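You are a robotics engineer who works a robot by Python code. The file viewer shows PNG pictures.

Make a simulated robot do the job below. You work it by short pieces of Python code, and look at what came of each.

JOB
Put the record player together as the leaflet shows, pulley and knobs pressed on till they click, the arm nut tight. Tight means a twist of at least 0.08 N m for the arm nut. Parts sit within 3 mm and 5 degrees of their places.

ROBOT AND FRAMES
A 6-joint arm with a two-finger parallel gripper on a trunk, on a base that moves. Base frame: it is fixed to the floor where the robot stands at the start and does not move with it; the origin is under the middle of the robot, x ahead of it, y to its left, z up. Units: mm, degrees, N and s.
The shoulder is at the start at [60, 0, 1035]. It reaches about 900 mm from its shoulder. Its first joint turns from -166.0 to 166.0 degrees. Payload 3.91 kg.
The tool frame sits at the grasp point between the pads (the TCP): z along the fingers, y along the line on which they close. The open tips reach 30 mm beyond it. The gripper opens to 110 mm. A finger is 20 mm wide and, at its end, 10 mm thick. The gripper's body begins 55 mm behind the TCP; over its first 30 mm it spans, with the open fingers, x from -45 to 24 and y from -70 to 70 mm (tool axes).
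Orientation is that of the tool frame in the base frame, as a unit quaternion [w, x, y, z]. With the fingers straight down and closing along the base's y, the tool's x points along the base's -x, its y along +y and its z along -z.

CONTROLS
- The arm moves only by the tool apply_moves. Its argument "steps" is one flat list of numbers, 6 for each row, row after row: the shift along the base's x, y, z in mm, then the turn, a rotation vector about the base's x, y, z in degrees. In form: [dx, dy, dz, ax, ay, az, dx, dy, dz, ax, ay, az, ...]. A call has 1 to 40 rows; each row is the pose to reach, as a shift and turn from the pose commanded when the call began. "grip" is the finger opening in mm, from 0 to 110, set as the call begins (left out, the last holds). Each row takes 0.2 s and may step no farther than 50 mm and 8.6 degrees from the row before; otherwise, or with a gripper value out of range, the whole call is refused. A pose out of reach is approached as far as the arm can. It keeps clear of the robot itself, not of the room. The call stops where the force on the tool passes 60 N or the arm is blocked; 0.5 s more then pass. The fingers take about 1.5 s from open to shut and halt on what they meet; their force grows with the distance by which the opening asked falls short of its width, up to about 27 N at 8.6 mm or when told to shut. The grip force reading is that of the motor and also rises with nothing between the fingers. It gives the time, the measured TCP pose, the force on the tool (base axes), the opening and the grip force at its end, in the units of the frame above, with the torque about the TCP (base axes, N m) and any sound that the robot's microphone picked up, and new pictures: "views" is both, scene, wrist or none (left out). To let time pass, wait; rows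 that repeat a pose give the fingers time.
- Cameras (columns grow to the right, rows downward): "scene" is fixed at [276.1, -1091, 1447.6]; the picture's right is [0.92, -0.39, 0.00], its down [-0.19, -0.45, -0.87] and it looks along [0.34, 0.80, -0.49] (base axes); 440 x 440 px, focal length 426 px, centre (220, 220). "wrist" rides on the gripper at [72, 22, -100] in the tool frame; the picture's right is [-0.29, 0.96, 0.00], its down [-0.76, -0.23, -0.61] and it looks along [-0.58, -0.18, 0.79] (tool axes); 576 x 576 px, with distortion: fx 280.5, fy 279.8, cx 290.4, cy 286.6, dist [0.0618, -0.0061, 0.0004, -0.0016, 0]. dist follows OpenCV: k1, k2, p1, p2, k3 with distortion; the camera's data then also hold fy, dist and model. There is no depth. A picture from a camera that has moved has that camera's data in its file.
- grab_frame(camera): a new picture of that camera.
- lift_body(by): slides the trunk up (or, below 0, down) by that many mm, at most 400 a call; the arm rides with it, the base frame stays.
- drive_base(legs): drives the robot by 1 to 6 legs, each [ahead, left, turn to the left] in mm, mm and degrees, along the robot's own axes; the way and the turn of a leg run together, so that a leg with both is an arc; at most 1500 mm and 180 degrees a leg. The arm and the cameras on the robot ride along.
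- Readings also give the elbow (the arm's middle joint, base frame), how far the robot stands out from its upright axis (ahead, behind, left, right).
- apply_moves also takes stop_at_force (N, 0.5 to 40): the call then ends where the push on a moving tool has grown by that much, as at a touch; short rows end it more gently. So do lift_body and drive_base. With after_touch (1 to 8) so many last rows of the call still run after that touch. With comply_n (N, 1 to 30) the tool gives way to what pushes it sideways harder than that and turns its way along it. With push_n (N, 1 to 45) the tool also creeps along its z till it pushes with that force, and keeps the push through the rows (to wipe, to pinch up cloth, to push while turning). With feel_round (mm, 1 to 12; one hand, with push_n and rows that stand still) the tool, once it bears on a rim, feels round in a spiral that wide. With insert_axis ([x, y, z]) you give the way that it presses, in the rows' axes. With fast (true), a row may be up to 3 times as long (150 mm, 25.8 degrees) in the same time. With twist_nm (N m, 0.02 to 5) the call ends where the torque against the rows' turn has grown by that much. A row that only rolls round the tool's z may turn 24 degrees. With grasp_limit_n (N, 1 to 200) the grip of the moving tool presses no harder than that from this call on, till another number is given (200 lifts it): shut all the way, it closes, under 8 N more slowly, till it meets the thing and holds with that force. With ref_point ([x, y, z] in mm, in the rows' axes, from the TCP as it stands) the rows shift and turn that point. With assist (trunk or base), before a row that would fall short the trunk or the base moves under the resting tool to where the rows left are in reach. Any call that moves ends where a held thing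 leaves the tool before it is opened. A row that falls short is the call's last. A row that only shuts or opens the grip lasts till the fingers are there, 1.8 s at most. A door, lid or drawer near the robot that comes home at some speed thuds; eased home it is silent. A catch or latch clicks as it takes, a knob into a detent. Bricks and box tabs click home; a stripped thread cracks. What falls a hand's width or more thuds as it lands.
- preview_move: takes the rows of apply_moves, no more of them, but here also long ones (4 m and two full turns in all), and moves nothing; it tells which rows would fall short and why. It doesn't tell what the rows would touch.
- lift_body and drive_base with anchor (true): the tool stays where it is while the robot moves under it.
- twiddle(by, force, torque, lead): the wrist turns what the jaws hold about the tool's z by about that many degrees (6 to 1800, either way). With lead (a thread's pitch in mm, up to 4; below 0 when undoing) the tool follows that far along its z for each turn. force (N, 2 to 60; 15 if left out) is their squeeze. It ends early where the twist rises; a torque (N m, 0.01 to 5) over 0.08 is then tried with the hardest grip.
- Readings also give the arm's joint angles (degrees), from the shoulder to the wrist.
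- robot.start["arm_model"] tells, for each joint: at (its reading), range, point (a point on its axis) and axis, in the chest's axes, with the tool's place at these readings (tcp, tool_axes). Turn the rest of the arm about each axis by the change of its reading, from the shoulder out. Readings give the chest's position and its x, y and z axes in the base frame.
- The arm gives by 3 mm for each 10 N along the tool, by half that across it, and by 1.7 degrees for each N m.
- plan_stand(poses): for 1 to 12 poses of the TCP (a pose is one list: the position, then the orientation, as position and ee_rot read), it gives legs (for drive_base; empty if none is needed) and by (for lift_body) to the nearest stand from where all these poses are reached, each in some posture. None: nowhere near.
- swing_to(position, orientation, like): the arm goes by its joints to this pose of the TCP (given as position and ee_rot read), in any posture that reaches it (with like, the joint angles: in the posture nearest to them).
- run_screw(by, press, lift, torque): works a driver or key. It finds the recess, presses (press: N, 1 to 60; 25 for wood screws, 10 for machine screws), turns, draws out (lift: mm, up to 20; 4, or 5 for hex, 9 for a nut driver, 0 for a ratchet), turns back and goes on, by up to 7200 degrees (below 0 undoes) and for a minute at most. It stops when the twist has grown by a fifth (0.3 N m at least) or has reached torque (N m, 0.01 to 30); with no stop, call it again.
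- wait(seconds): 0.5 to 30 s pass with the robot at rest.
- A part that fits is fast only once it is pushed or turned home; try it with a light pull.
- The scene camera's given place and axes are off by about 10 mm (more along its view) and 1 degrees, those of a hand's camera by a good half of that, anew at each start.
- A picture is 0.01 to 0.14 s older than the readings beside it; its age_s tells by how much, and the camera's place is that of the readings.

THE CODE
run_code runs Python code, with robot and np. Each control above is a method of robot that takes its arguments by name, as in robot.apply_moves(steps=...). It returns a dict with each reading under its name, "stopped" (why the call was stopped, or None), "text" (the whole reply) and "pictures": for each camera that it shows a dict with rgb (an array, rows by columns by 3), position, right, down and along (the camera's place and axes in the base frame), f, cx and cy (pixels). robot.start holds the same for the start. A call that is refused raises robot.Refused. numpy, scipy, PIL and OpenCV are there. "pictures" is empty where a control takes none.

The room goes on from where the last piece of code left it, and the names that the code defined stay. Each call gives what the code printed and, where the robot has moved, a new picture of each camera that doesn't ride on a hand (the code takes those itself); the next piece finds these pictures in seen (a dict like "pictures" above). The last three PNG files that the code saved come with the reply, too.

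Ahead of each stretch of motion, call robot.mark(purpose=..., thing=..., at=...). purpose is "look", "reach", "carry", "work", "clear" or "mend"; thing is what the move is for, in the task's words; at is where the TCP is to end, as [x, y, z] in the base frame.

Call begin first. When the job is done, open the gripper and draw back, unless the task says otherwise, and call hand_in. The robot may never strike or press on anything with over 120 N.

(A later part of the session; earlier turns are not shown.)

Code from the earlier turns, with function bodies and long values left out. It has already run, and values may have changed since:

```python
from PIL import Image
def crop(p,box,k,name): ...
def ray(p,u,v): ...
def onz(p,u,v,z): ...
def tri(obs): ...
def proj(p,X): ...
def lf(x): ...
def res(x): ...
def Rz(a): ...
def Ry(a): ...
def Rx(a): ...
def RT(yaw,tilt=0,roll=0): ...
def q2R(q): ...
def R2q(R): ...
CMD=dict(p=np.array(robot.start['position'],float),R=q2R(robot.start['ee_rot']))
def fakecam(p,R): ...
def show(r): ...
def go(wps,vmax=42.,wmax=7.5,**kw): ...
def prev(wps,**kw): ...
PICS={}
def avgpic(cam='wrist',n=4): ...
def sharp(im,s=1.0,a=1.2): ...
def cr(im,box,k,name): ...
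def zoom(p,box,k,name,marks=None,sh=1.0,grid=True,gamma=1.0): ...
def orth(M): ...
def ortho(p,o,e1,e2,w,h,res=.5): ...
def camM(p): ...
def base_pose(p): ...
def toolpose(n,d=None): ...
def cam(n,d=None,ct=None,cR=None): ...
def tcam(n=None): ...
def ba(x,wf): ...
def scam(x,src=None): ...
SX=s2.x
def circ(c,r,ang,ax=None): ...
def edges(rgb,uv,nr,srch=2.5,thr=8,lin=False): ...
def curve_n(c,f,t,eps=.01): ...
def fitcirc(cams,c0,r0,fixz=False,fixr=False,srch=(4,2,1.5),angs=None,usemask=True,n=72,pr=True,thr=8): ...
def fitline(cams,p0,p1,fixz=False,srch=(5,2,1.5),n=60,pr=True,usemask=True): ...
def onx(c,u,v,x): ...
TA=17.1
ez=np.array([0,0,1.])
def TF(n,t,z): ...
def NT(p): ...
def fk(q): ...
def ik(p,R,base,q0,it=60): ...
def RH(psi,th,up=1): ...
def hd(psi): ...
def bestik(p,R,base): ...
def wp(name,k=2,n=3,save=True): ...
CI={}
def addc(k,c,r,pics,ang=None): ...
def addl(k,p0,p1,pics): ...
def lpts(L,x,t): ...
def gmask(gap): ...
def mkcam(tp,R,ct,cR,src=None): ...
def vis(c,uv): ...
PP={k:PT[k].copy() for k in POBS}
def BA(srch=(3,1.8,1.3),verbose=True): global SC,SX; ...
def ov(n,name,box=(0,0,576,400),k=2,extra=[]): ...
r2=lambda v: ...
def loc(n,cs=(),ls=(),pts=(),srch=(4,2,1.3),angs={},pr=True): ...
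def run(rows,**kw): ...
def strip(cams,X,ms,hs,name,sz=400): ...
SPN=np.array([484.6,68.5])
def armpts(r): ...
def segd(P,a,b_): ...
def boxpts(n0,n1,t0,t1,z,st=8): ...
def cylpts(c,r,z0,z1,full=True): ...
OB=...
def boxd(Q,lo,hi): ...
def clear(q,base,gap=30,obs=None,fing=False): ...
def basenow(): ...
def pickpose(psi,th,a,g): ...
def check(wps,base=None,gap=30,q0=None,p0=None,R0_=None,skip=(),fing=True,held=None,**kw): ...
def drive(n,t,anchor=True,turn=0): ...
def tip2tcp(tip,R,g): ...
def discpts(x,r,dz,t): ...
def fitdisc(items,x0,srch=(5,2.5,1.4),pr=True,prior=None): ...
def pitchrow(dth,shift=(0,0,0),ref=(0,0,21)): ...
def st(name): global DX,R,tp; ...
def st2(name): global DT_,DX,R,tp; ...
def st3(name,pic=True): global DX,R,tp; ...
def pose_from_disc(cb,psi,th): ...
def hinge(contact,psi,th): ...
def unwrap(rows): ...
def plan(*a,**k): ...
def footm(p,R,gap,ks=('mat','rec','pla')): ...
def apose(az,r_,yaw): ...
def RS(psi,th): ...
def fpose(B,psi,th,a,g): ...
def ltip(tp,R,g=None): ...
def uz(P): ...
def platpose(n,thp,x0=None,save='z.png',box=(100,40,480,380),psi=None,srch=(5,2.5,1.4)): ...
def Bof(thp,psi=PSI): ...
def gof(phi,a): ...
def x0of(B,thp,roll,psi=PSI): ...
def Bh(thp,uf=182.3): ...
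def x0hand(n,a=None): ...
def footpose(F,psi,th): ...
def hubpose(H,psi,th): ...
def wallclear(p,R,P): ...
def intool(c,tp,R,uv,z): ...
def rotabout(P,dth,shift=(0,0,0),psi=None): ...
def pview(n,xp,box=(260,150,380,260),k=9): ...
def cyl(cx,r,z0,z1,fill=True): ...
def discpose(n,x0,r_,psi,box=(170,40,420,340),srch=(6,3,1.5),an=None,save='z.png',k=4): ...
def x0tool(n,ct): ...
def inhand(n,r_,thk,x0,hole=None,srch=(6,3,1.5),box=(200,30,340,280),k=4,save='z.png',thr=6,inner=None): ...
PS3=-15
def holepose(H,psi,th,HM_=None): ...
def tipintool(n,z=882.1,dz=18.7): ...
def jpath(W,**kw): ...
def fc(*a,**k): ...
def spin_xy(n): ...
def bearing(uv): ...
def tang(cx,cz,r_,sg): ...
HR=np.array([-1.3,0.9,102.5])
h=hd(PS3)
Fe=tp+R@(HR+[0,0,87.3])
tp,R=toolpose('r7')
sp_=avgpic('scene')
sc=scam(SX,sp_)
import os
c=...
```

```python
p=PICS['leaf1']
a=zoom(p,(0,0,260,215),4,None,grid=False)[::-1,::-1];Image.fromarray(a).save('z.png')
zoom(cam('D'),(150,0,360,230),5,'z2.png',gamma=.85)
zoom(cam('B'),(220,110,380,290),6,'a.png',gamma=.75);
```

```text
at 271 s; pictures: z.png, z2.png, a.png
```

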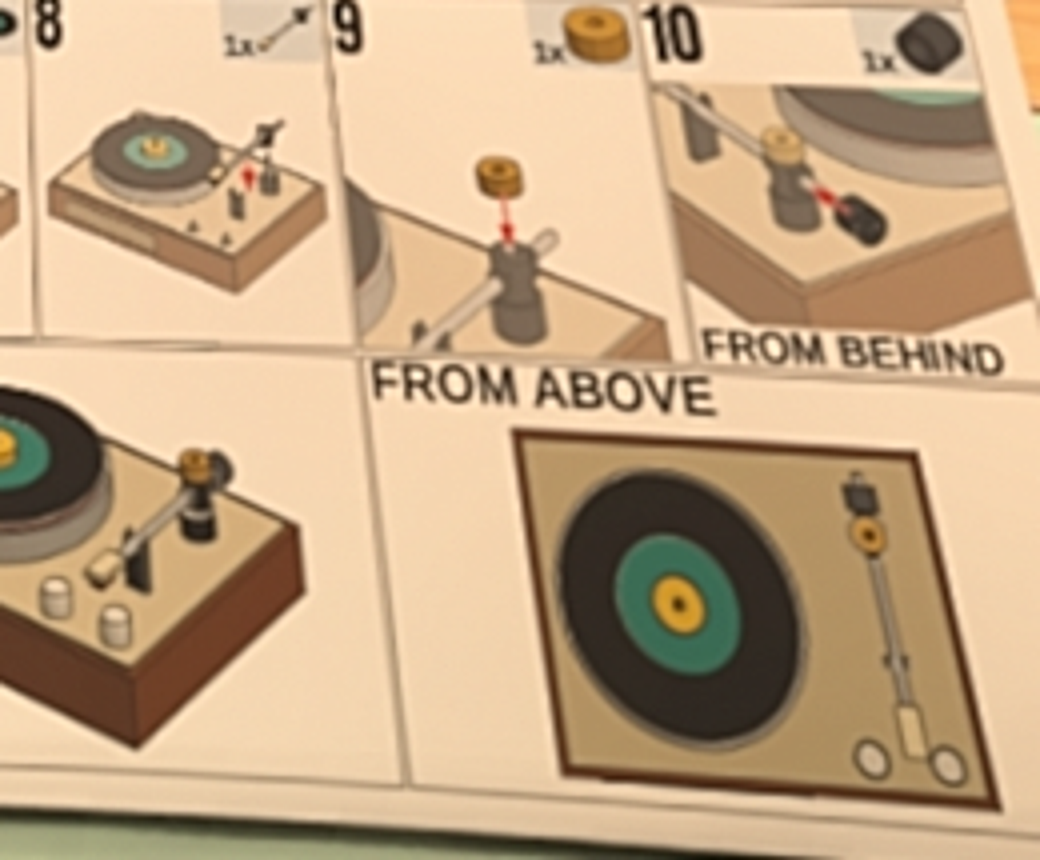

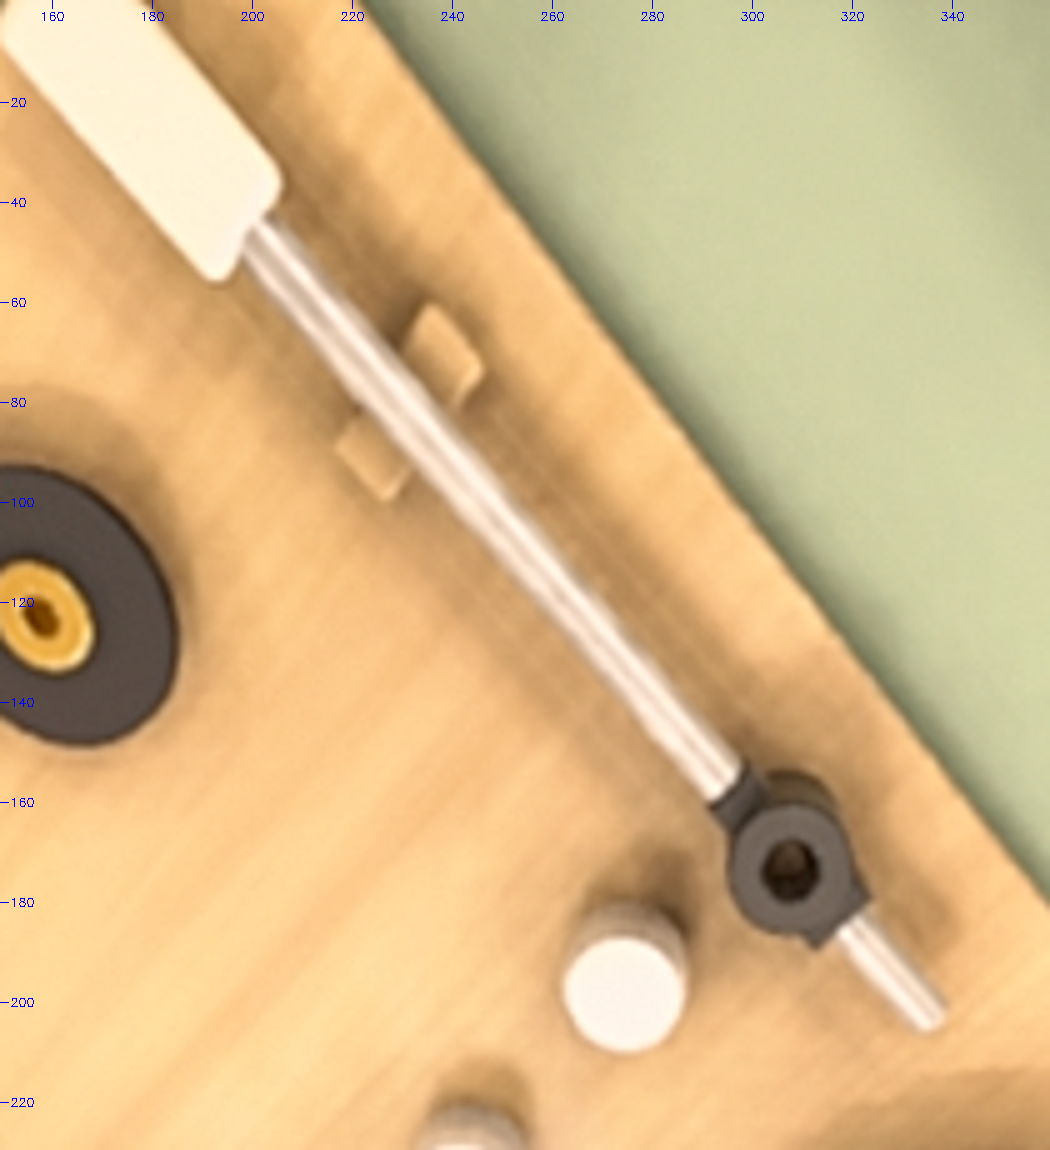

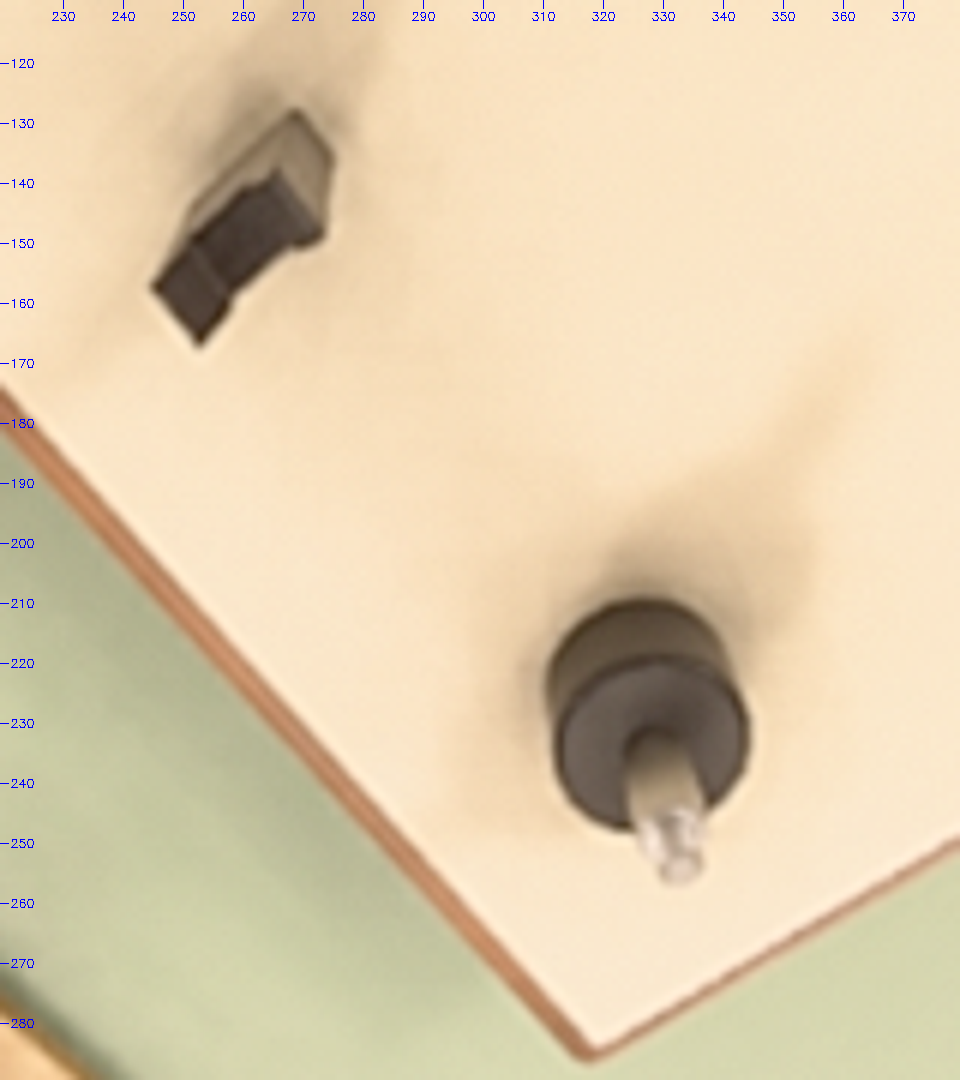

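```python
OB['platter']=np.vstack([cyl(SPN,92,860,887.3),cyl(SPN,18.75,885,896.5)])
HUB=np.array([633.1,-231.2,0])+TF(0,-2.5,0);RTA=RT(TA)
W=[(TF(370,-60,985),RS(-30,25)),(TF(455,-170,995),RS(-55,55)),(TF(520,-340,945),RS(-82,84)),(HUB+ez*895,RTA),(HUB+ez*876,RTA)]
check(W,gap=28);print(jpath(W).round()[::3])
robot.mark(purpose='reach',thing='tone arm',at=[float(x) for x in HUB+ez*842])
r=go(W,grip=28)
c=wp('t1');tp,R=toolpose('t1');c=cam('t1');print(tp-CMD['p'])
xh=fc([c],HUB+ez*829.3,10.3,fixz=True,srch=(5,3,1.5));xi=fc([c],xh[:3],4.8,fixz=True,srch=(3,1.5));print(R.T@(xh[:3]-tp),R.T@(xi[:3]-tp))
zoom(c,(200,140,370,310),6,'z.png',marks=[proj(c,circ(x[:3],x[3],np.arange(0,361,5))) for x in(xh,xi)],gamma=.8);
```

```text
18 rows, ik err 0.0, max dq 9 end q [ -2.  49.  75.   0.  56. -14.] {'rest': (35.0, 'fing', 11), 'board': (37.6, 'fing', 17), 'tonearm': (16.0, 'fing', 17), 'knobs': (20.0, 'fing', 17), 'platter': (34.0, 'fing', 0)}
[[-86.  49. 115. -91.  81.  74.]
 [-78.  33. 108. -73.  71.  49.]
 [-61.  28. 103. -57.  62.  34.]
 [-43.  28.  95. -37.  59.  15.]
 [-23.  32.  89. -18.  56.  -0.]
 [ -7.  43.  78.  -3.  58. -12.]]
t 276.2 p [633.2, -232.0, 876.4] F [0.6, -0.2, 0.1] M [0.02, -0.02, 0.0] gap 27.7 gf 0.1 J [-2.7, 48.5, 0.0, 76.2, 0.1, 54.8, -13.9] | stop: None
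   > joints allow a turn about the tool's z of: [180.0, -150.0]
   cmd-meas [ 0.64 -1.59 -0.4 ] [-0.07  0.45  0.08]
[-0.16  1.54  0.58]
c [635.59, -232.05, 829.3] dia 21.81 med 0.24 [52]
c [635.47, -232.04, 829.3] dia 10.08 med 0.13 [72]
[-1.46 -0.57 47.29] [-1.35 -0.53 47.29]
at 276 s; pictures: scene, t1.png, z.png
```

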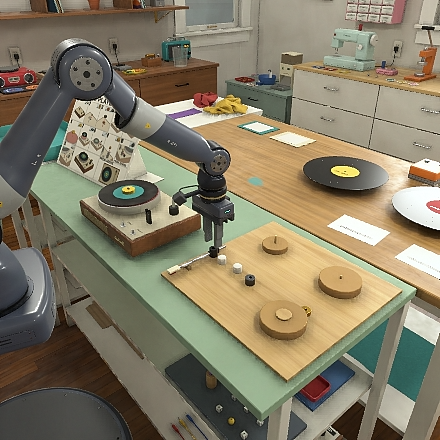

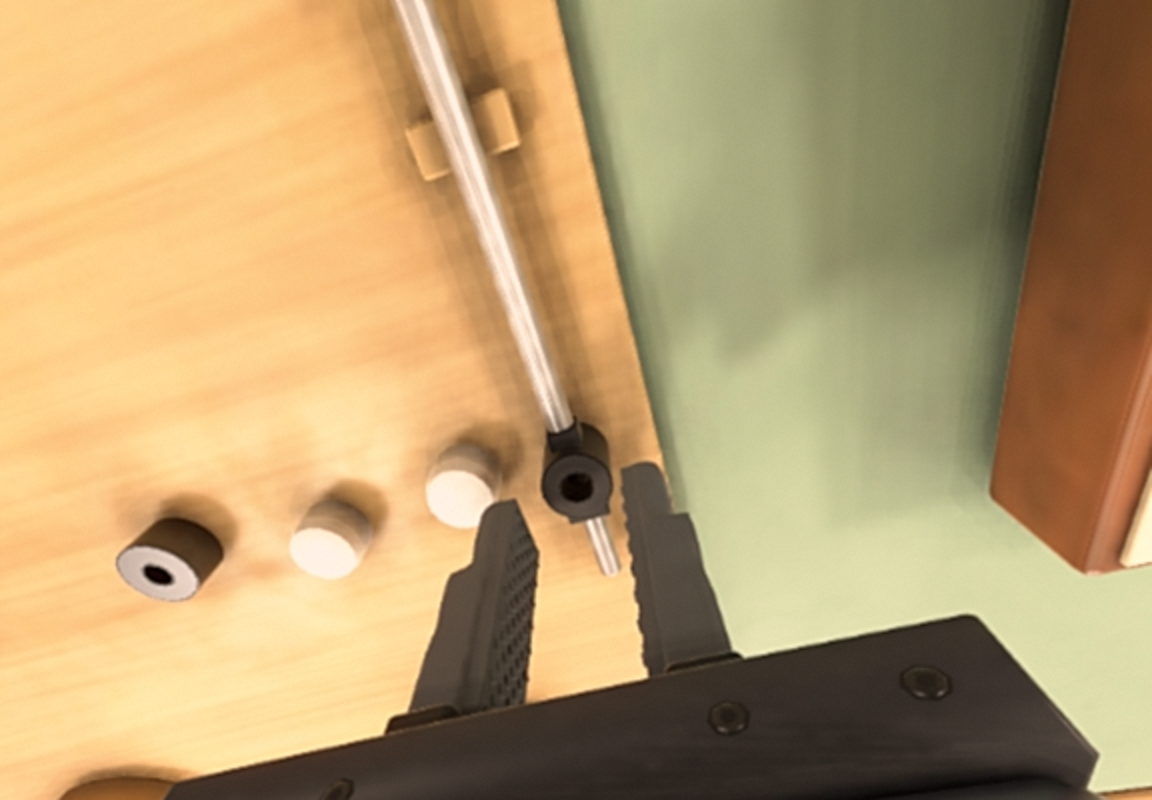

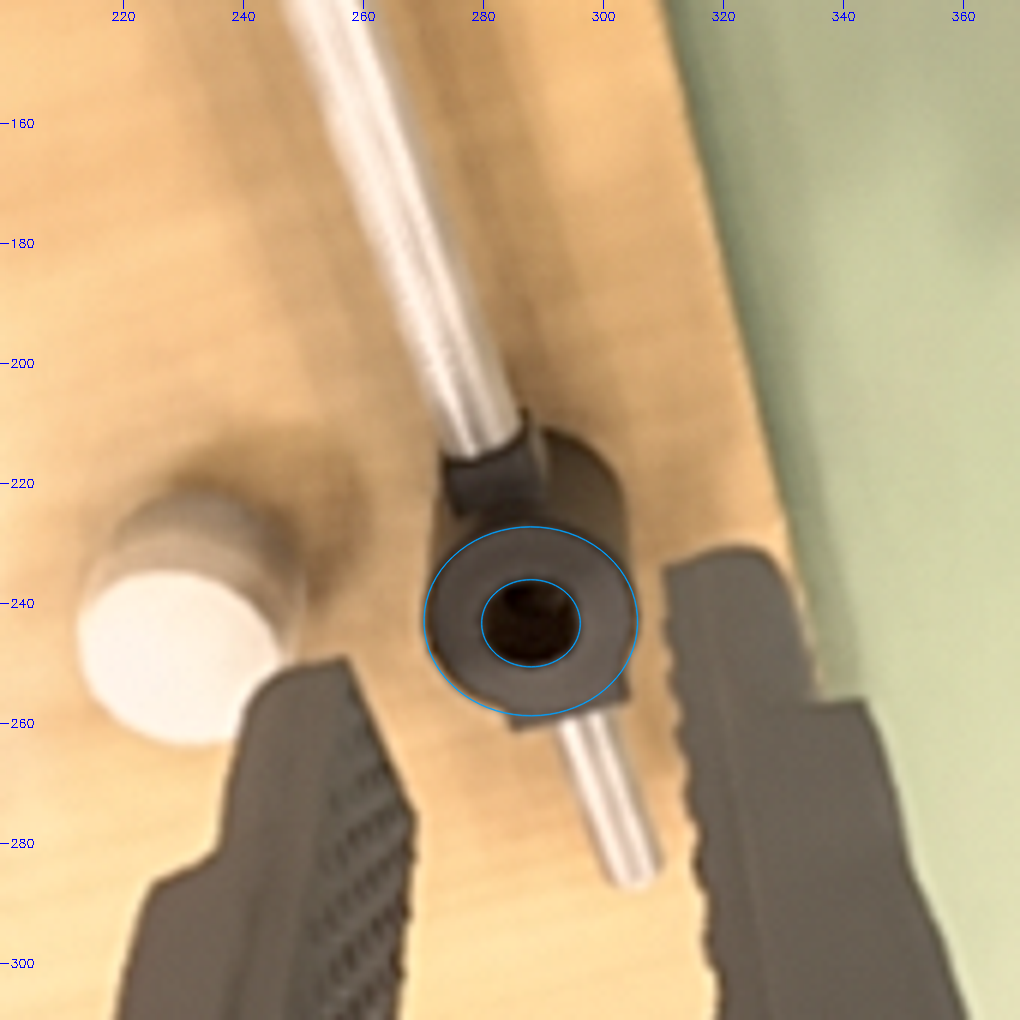

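```python
for k,r0 in(('kA',10.5),('kB',10.5),('cwh',4.2)):
    x=fc([c],CI[k]['x'][:3]+TF(1.5,-2,0),r0,fixz=True,fixr=True,srch=(5,3,1.5));CI[k]['x'][:3]=x[:3];print(k,NT(x[:3]))
tb=[np.array(onz(c,*uv,822.5)) for uv in[(279.5,213),(208,0.5),(305.5,286)]];print([NT(x).round(1) for x in tb],NT(xi[:3]))
d=xi[:3]*[1,1,0]+ez*842.3-tp;d[:2]*=.9
r=run([np.r_[d*[k,k,0]+ez*d[2]*j,0,0,0] for k,j in[(.8,.15),(1,.35),(1,.55),(1,.75),(1,.9),(1,1)]],stop_at_force=3)
c=wp('t2',save=False);tp,R=toolpose('t2');c=cam('t2')
xi=fc([c],xi[:3],5,fixz=True,srch=(4,2,1.5));print(R.T@(xi[:3]-tp),tp)
```

```text
c [642.01, -269.17, 825.36] dia 21.00 med 0.07 [54]
kA [ 534.49 -446.05  825.36]
c [663.06, -317.64, 825.3] dia 21.00 med 0.08 [69]
kB [ 540.35 -498.57  825.3 ]
c [670.61, -372.88, 826.58] dia 8.40 med 0.16 [72]
cwh [ 531.33 -553.58  826.58]
[array([ 521.7, -408.4,  822.5]), array([ 432.7, -407.5,  822.5]), array([ 579.4, -408.1,  822.5])] [ 539.15 -408.64  829.3 ]
t 278.0 p [634.3, -233.2, 840.6] F [-0.1, 0.4, -0.3] M [-0.05, 0.02, -0.01] gap 27.7 gf 0.1 J [-2.6, 52.4, 0.0, 76.5, 0.1, 50.7, -14.1] | stop: None
   > joints allow a turn about the tool's z of: [180.0, -150.0]
   cmd-meas [ 1.15 -0.39  1.12] [-0.07  0.45  0.08]
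c [635.78, -231.74, 829.3] dia 10.10 med 0.10 [72]
[-1.37  0.86 10.72] [ 634.65 -232.99  840.01]
at 278 s; pictures: scene
```

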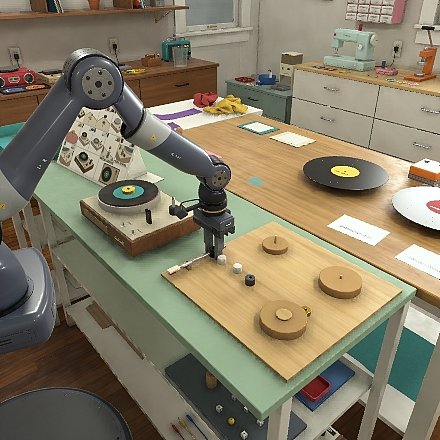

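```python
r=run([np.r_[R@[-.8,.7,-1.7],0,0,0]])
r=run([[0,0,0,0,0,0]],grip=0)
c=wp('t3',save=False);tp,R=toolpose('t3');c=cam('t3')
xi=fc([c],xi[:3],5,fixz=True,srch=(4,2,1.5));hH=R.T@(xi[:3]-tp);print(hH,tp)
PV=np.r_[PP['pvt'][:2],0]
robot.mark(purpose='carry',thing='tone arm',at=[float(x) for x in PV+ez*910])
W=[(tp+ez*30,None),(TF(538,-385,925),None),(TF(539,-310,965),None),(PV+TF(0,-15,962),None),(PV+ez*950-RTA@[hH[0],hH[1],0],RTA)]
OB.pop('tonearm',None);check(W,gap=21,vmax=32)
r=go(W,vmax=32)
c=wp('t4');tp,R=toolpose('t4');c=cam('t4');print(tp-CMD['p'])
xi2=fc([c],tp+R@hH,5,fixz=True,srch=(3,1.5));print(R.T@(xi2[:3]-tp))
zoom(c,(180,0,370,310),4,'z.png',marks=[proj(c,PP['pvt']),proj(c,circ(PV+ez*857.5,14,np.arange(0,361,5))),proj(c,circ(xi2[:3],5,np.arange(0,361,5)))],gamma=.8);
```

```text
t 278.6 p [635.5, -233.1, 842.5] F [-0.1, 0.5, 0.5] M [-0.04, -0.01, -0.01] gap 27.7 gf 0.0 J [-2.7, 52.3, 0.0, 76.4, 0.1, 50.9, -14.0] | stop: None
   > joints allow a turn about the tool's z of: [180.0, -150.0]
   cmd-meas [0.5  0.41 0.93] [-0.07  0.45  0.08]
t 279.2 p [636.1, -231.4, 843.8] F [0.9, 0.4, 0.9] M [-0.01, 0.06, 0.02] gap 21.2 gf 26.7 J [-2.8, 52.3, 0.0, 76.1, 0.1, 51.1, -13.9] | stop: None
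   > mean force: [0.32, -0.42, 0.16]
   > joints allow a turn about the tool's z of: [180.0, -150.0]
   cmd-meas [-0.1  -1.29 -0.37] [0.05 0.47 0.08]
c [636.7, -231.93, 829.3] dia 10.27 med 0.07 [58]
[-0.48 -0.58 14.16] [ 635.96 -231.52  843.45]
10 rows, ik err 0.0, max dq 3 end q [-23.  41.  76.   0.  64.   6.] {'pivot': (11.0, 'fing', 9), 'table': (27.4, 'fing', 0), 'board': (19.3, 'fing', 0), 'knobs': (5.1, 'fing', 0)}
t 281.8 p [581.8, -60.0, 951.0] F [1.1, -1.1, -0.5] M [0.02, -0.03, 0.0] gap 20.8 gf 26.6 J [-23.2, 40.4, 0.0, 75.9, -0.1, 63.3, 6.7] | stop: None
   > joints allow a turn about the tool's z of: [160.0, -170.0]
   cmd-meas [ 0.43  0.33 -1.  ] [-0.07  0.45  0.08]
[-0.57 -0.02  0.92]
c [582.39, -60.05, 936.76] dia 10.24 med 0.05 [58]
[-0.49 -0.55 14.16]
at 282 s; pictures: scene, t4.png, z.png
```

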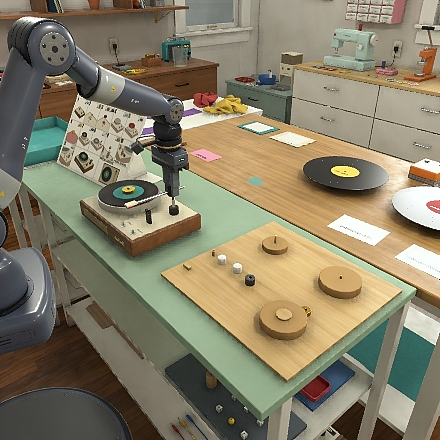

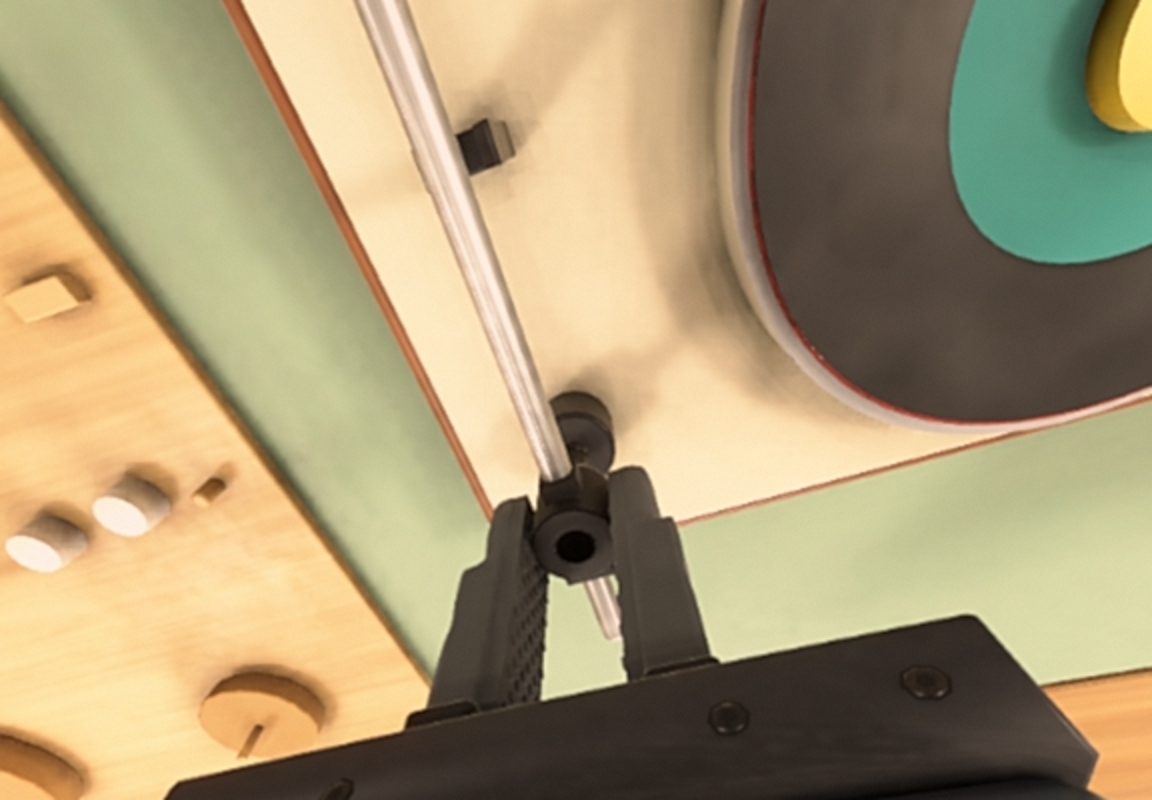

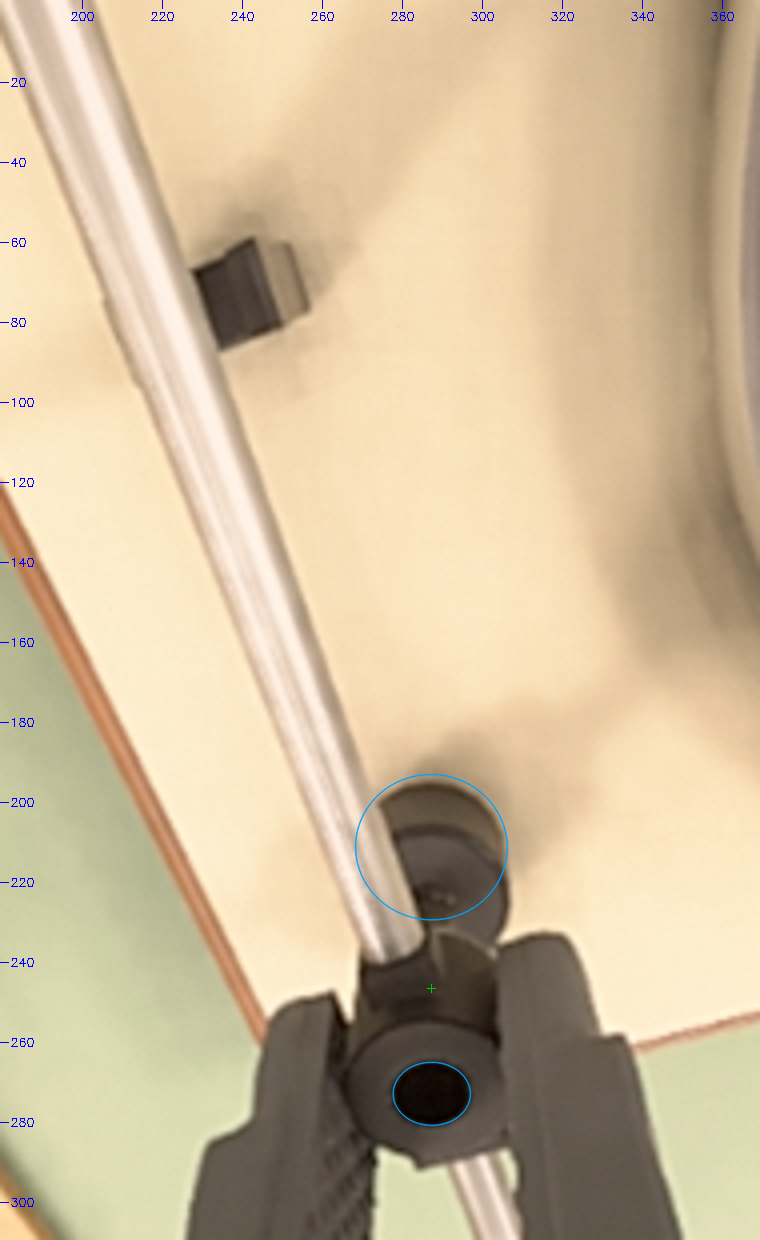

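```python
xb=fc([cam('B'),cam('p11')],PV+ez*876,12.8,srch=(3,2,1.3),angs=[None,(90,270)])
xb0=fc([cam('B')],PV+ez*857.5,xb[3],fixz=True,fixr=True,srch=(3,2,1.3),angs=[(100,220)])
CI['pvb']={'x':xb.copy()};CI['pvb0']={'x':np.r_[xb[:2],857.5,xb[3]]}
CI['lab2']={'x':np.r_[SPN[:2],887,45.1]}
tp,R=loc('t4',cs=('pl2','pvb','pvb0'),ls=('pr','pb'),angs={'pvb':(90,180),'pvb0':(110,210),'pl2':(-120,10)})
c=cam('t4')
print('hub-pivot',tp+R@[-.49,-.55,35.1]-np.r_[xb[:2],908.5],xb[:2]-PV[:2])
# rest
cB=cam('B')
for nm,uvB,uv4 in(('ear left top front',(265.7,138),(243,59)),('ear left top back',(273.3,148.7),(250,81))):
    P=tri([cB,c],[uvB,uv4]) if False else None
zoom(cB,(235,120,285,172),16,'z.png',gamma=.55)
zoom(c,(195,45,265,105),13,'z2.png',gamma=.6)
zoom(c,(260,185,320,245),12,'a.png',marks=[proj(c,circ(x[:3],x[3],np.arange(0,361,5))) for x in(CI['pvb']['x'],CI['pvb0']['x'])],gamma=.6);
```

```text
c [583.28, -59.94, 877.19] dia 27.67 med 0.15 [69, 31]
c [583.6, -60.02, 857.5] dia 27.67 med 0.05 [72]
loc t4 [-0.57, 0.26, -0.08, 0.02, 0.01, 0.01] tcp [581.09, -59.43, 950.84] n [45, 51, 55, 27, 21] med 0.17 true-cmd [-1.14, 0.24, 0.84]
hub-pivot [-1.32  0.2   7.25] [0.42 0.14]
at 282 s; pictures: z.png, z2.png, a.png
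```

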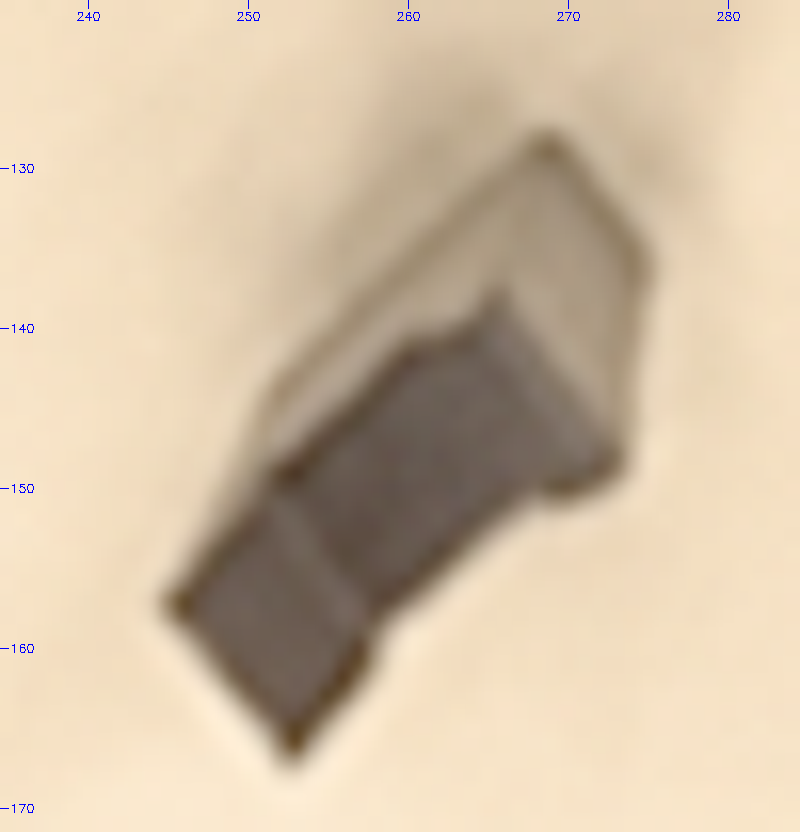

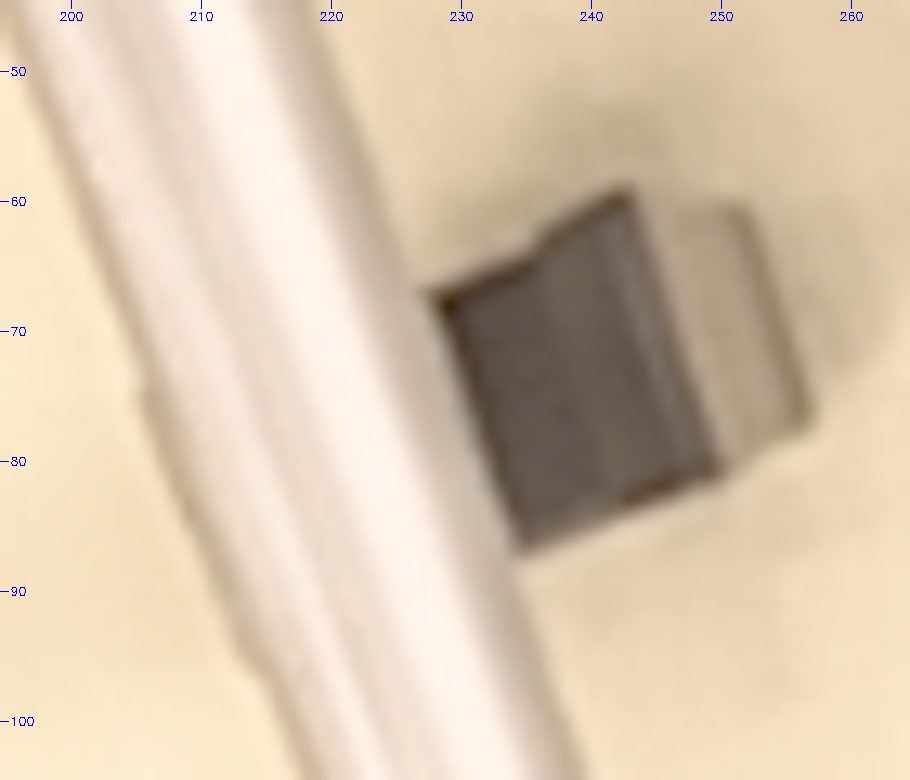

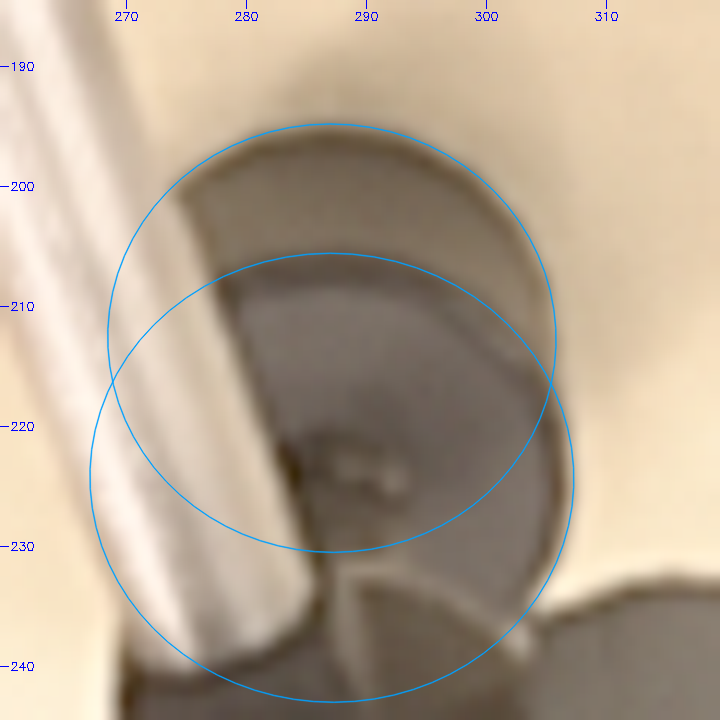

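```python
for a_,b_ in(((265.7,137.7),(243,58.7)),((273.4,149),(250,81)),((244.7,157.2),(205.5,74.3)),((252.7,167),(213,95.5)),((268.8,127.5),(252,60.5)),((275.3,135.7),(257.2,77.5))):
    P,e=tri([(cB,*a_),(c,*b_)]);print(NT(P).round(1),e)
print('pivot',NT(xb[:3]))
# tube axis in the hand
zt=(tp+R@[0,0,14.16+6.8])[2]
for uv in[(206.3,45),(229,105),(190.5,0),(277.5,236)]: P=np.array(onz(c,*uv,zt));print(NT(P).round(1),R.T@(P-tp))
```

```text
[ 452.5 -220.3  900.8] [0.08, 0.08]
[ 460.  -220.5  900.5] [0.02, 0.02]
[ 452.6 -237.5  901.8] [0.14, 0.14]
[ 460.1 -238.3  899.1] [0.36, 0.36]
[ 452.8 -220.8  859.9] [0.13, 0.13]
[ 460.1 -221.3  853.5] [0.05, 0.05]
pivot [ 539.87 -228.8   877.19]
[ 447.2 -227.4  929.9] [90.91  0.19 20.3 ]
[ 464.  -227.3  929.9] [74.1   0.28 20.42]
[ 436.9 -227.1  929.9] [101.13   0.5   20.23]
[ 520.1 -227.6  929.9] [18.02  0.08 20.83]
at 282 s; pictures: none, as the robot has not moved
```

```python
r=run([[1.3,-.2,-5,0,0,.7]])
c=wp('t5',save=False)
def pivloc(n):
    tp,R=loc(n,cs=('pl2','pvb','pvb0'),ls=('pr','pb'),angs={'pvb':(90,180),'pvb0':(110,210),'pl2':(-120,10)},pr=False);return tp,R
tp,R=pivloc('t5');print('hub-pivot',tp+R@[-.49,-.55,35.1]-np.r_[xb[:2],908.5],NT(tp+R@[82,.25,21]))
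```

```text
t 282.7 p [582.9, -59.3, 946.0] F [0.7, 0.3, -0.5] M [0.01, -0.04, -0.02] gap 20.8 gf 27.3 J [-23.2, 40.9, 0.0, 76.0, -0.1, 62.7, 5.7] | stop: None
   > joints allow a turn about the tool's z of: [160.0, -170.0]
   cmd-meas [ 0.63 -0.57 -1.  ] [ 0.06  0.36 -0.26]
hub-pivot [-0.27  0.2   1.92] [ 457.07 -229.13  923.89]
at 283 s; pictures: scene
```

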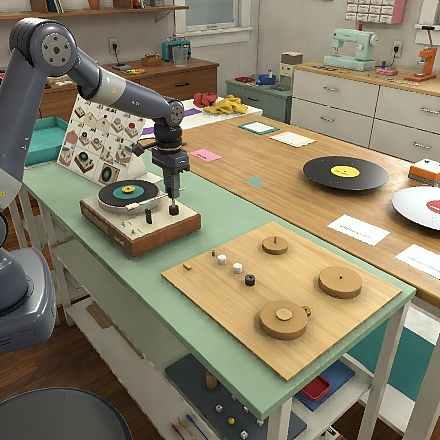

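```python
r=run([[.2,0,-z,0,0,0] for z in(2,6,10,14,19,24,29,32,35)],stop_at_force=4)
c=wp('t6');tp,R=toolpose('t6');print('hub bottom',tp+R@[-.49,-.55,35.1],NT(tp+R@[82,.25,21]))
zoom(cam('t6'),(180,0,370,330),3,'z.png',gamma=.75);
```

```text
t 284.0 p [583.0, -59.6, 937.7] F [0.1, -0.6, -0.1] M [-0.03, 0.01, -0.02] gap 20.8 gf 26.9 J [-23.1, 41.6, 0.0, 76.2, -0.1, 61.8, 5.6] | stop: stopped in row 4: the force on the tool changed by as much as was asked; the commanded pose now lies on the row's line, as far along as the tool got
   > joints allow a turn about the tool's z of: [160.0, -170.0]
   > stopped in row 4: the force on the tool changed by as much as was asked; the commanded pose now lies on the row's line, as far along as the tool got
   cmd-meas [ 0.73 -0.27 -0.03] [-0.04  0.23 -0.26]
hub bottom [583.87 -60.43 901.92] [ 457.72 -229.9   915.55]
at 284 s; pictures: scene, t6.png, z.png
```

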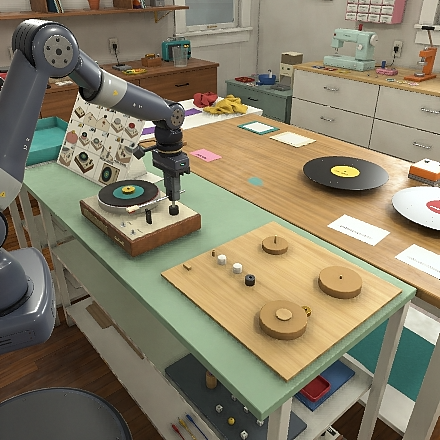

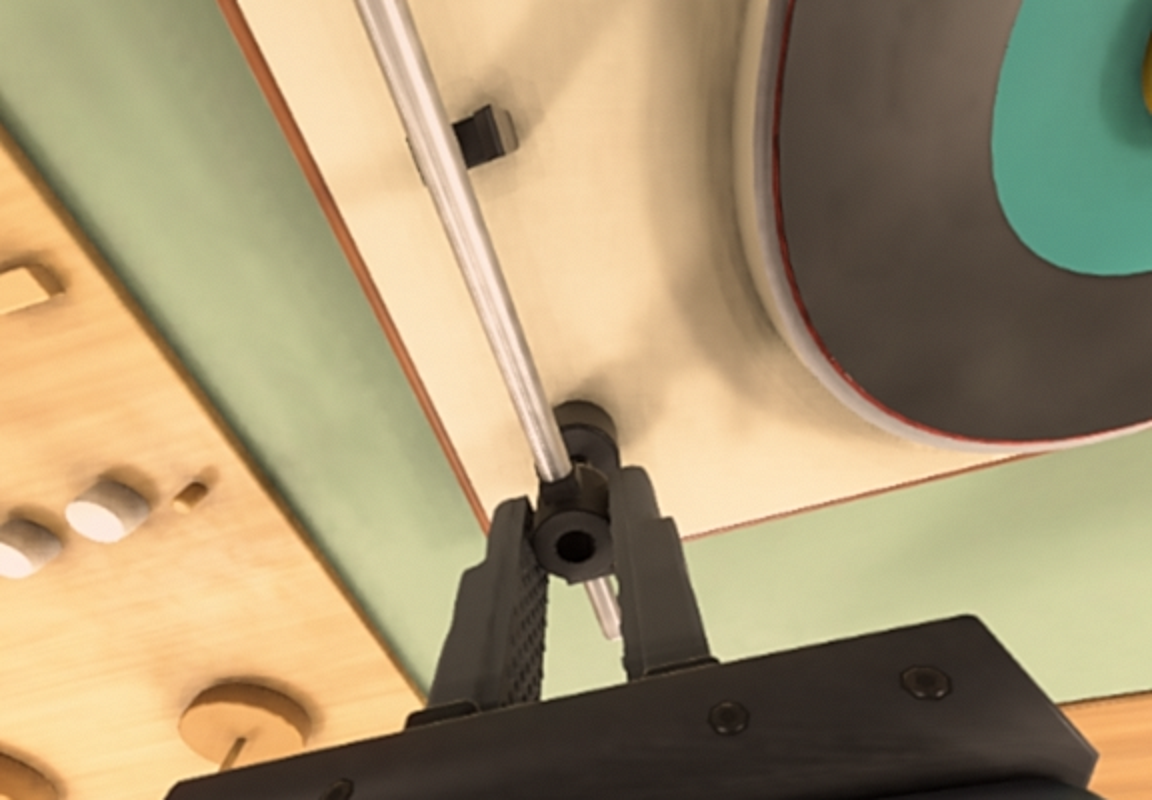

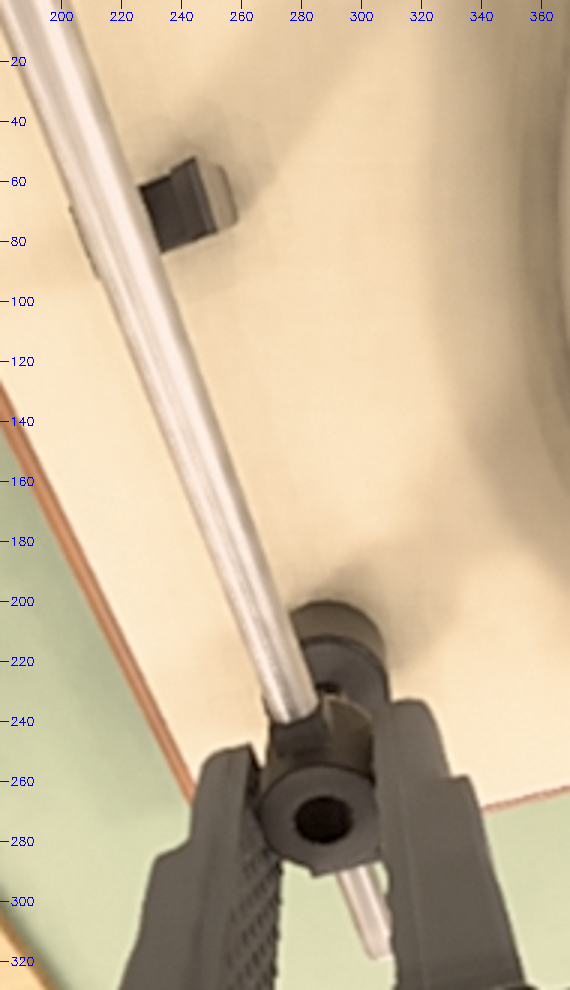

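```python
tp,R=pivloc('t6');print('hub-pivot',tp+R@[-.49,-.55,35.1]-np.r_[xb[:2],0])
r=run([[0,0,0,0,0,0]]*3,push_n=10,feel_round=1.5)
c=wp('t7',save=False);tp,R=toolpose('t7');print('hub bottom',tp+R@[-.49,-.55,35.1],NT(tp+R@[82,.25,21]))
zoom(cam('t7'),(180,0,370,330),3,'z.png',gamma=.75);
```

```text
hub-pivot [  0.28  -0.69 902.95]
t 288.3 p [583.9, -59.2, 913.7] F [0.0, -0.6, 0.8] M [0.02, -0.04, -0.02] gap 20.8 gf 27.1 J [-23.0, 44.0, 0.0, 76.9, 0.1, 58.8, 5.4] | stop: stopped in row 3: it sank and bears again, or is held from two sides; the commanded pose is now the measured one
   > mean force: [-0.6, 0.16, 4.69]
   > joints allow a turn about the tool's z of: [160.0, -170.0]
   > the tool went since the first touch: [1.8, 0.9, -23.9]
   > stopped in row 3: it sank and bears again, or is held from two sides; the commanded pose is now the measured one
   cmd-meas [0. 0. 0.] [0. 0. 0.]
hub bottom [585.36 -59.52 878.7 ] [ 459.41 -229.39  892.31]
at 288 s; pictures: scene, z.png
```

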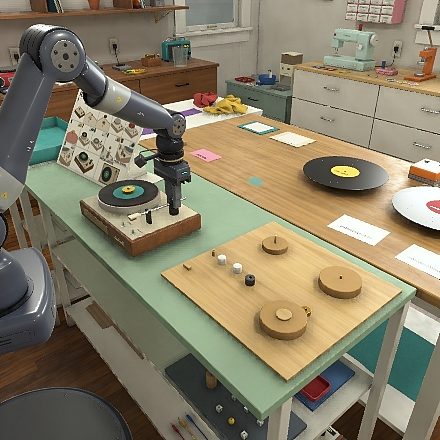

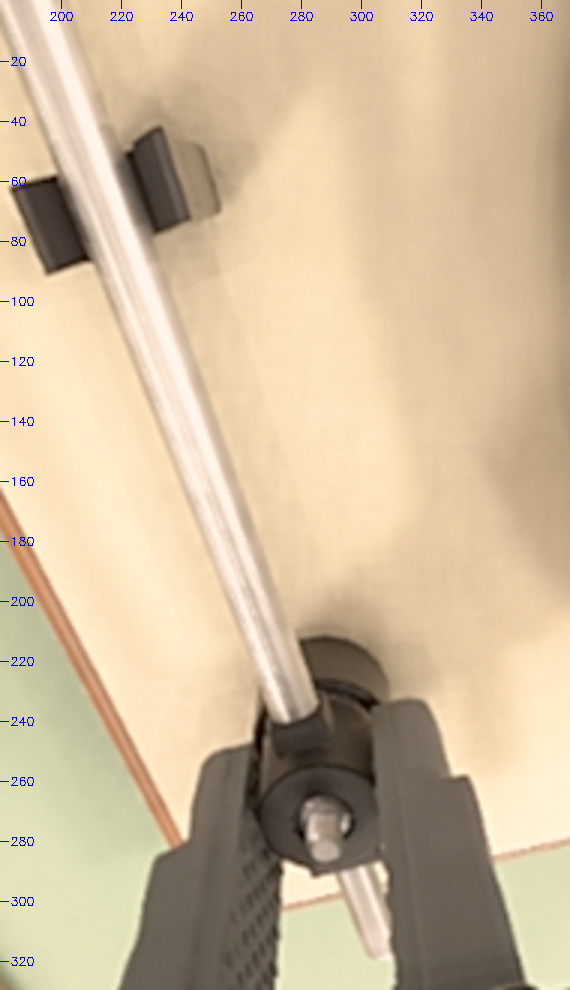

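```python
robot.mark(purpose='clear',thing='tone arm',at=[float(x) for x in PV+ez*955])
r=run([[0,0,0,0,0,0],[0,0,0,0,0,0],[0,0,12,0,0,0],[0,0,36,0,0,0]],grip=32)
c=wp('t8');tp,R=pivloc('t8');c=cam('t8')
zoom(c,(250,190,340,290),10,'z.png',gamma=.7,marks=[proj(c,PP['pvt'])])
sp_=avgpic('scene');sc=scam(SX,sp_);zoom(sc,(285,295,325,330),20,'z2.png')
NUT=np.array(onz(sc,306,310,820));print(NT(NUT))
```

```text
t 289.8 p [583.0, -59.3, 951.6] F [0.2, 0.0, 0.3] M [-0.01, 0.02, 0.0] gap 31.8 gf 0.2 J [-23.0, 40.7, 0.0, 75.2, 0.1, 63.7, 5.5] | stop: None
   > joints allow a turn about the tool's z of: [160.0, -170.0]
   cmd-meas [ 0.9  0.1 -1.9] [0. 0. 0.]
[ 550.02 -710.06  820.  ]
at 290 s; pictures: scene, t8.png, z.png, z2.png
```

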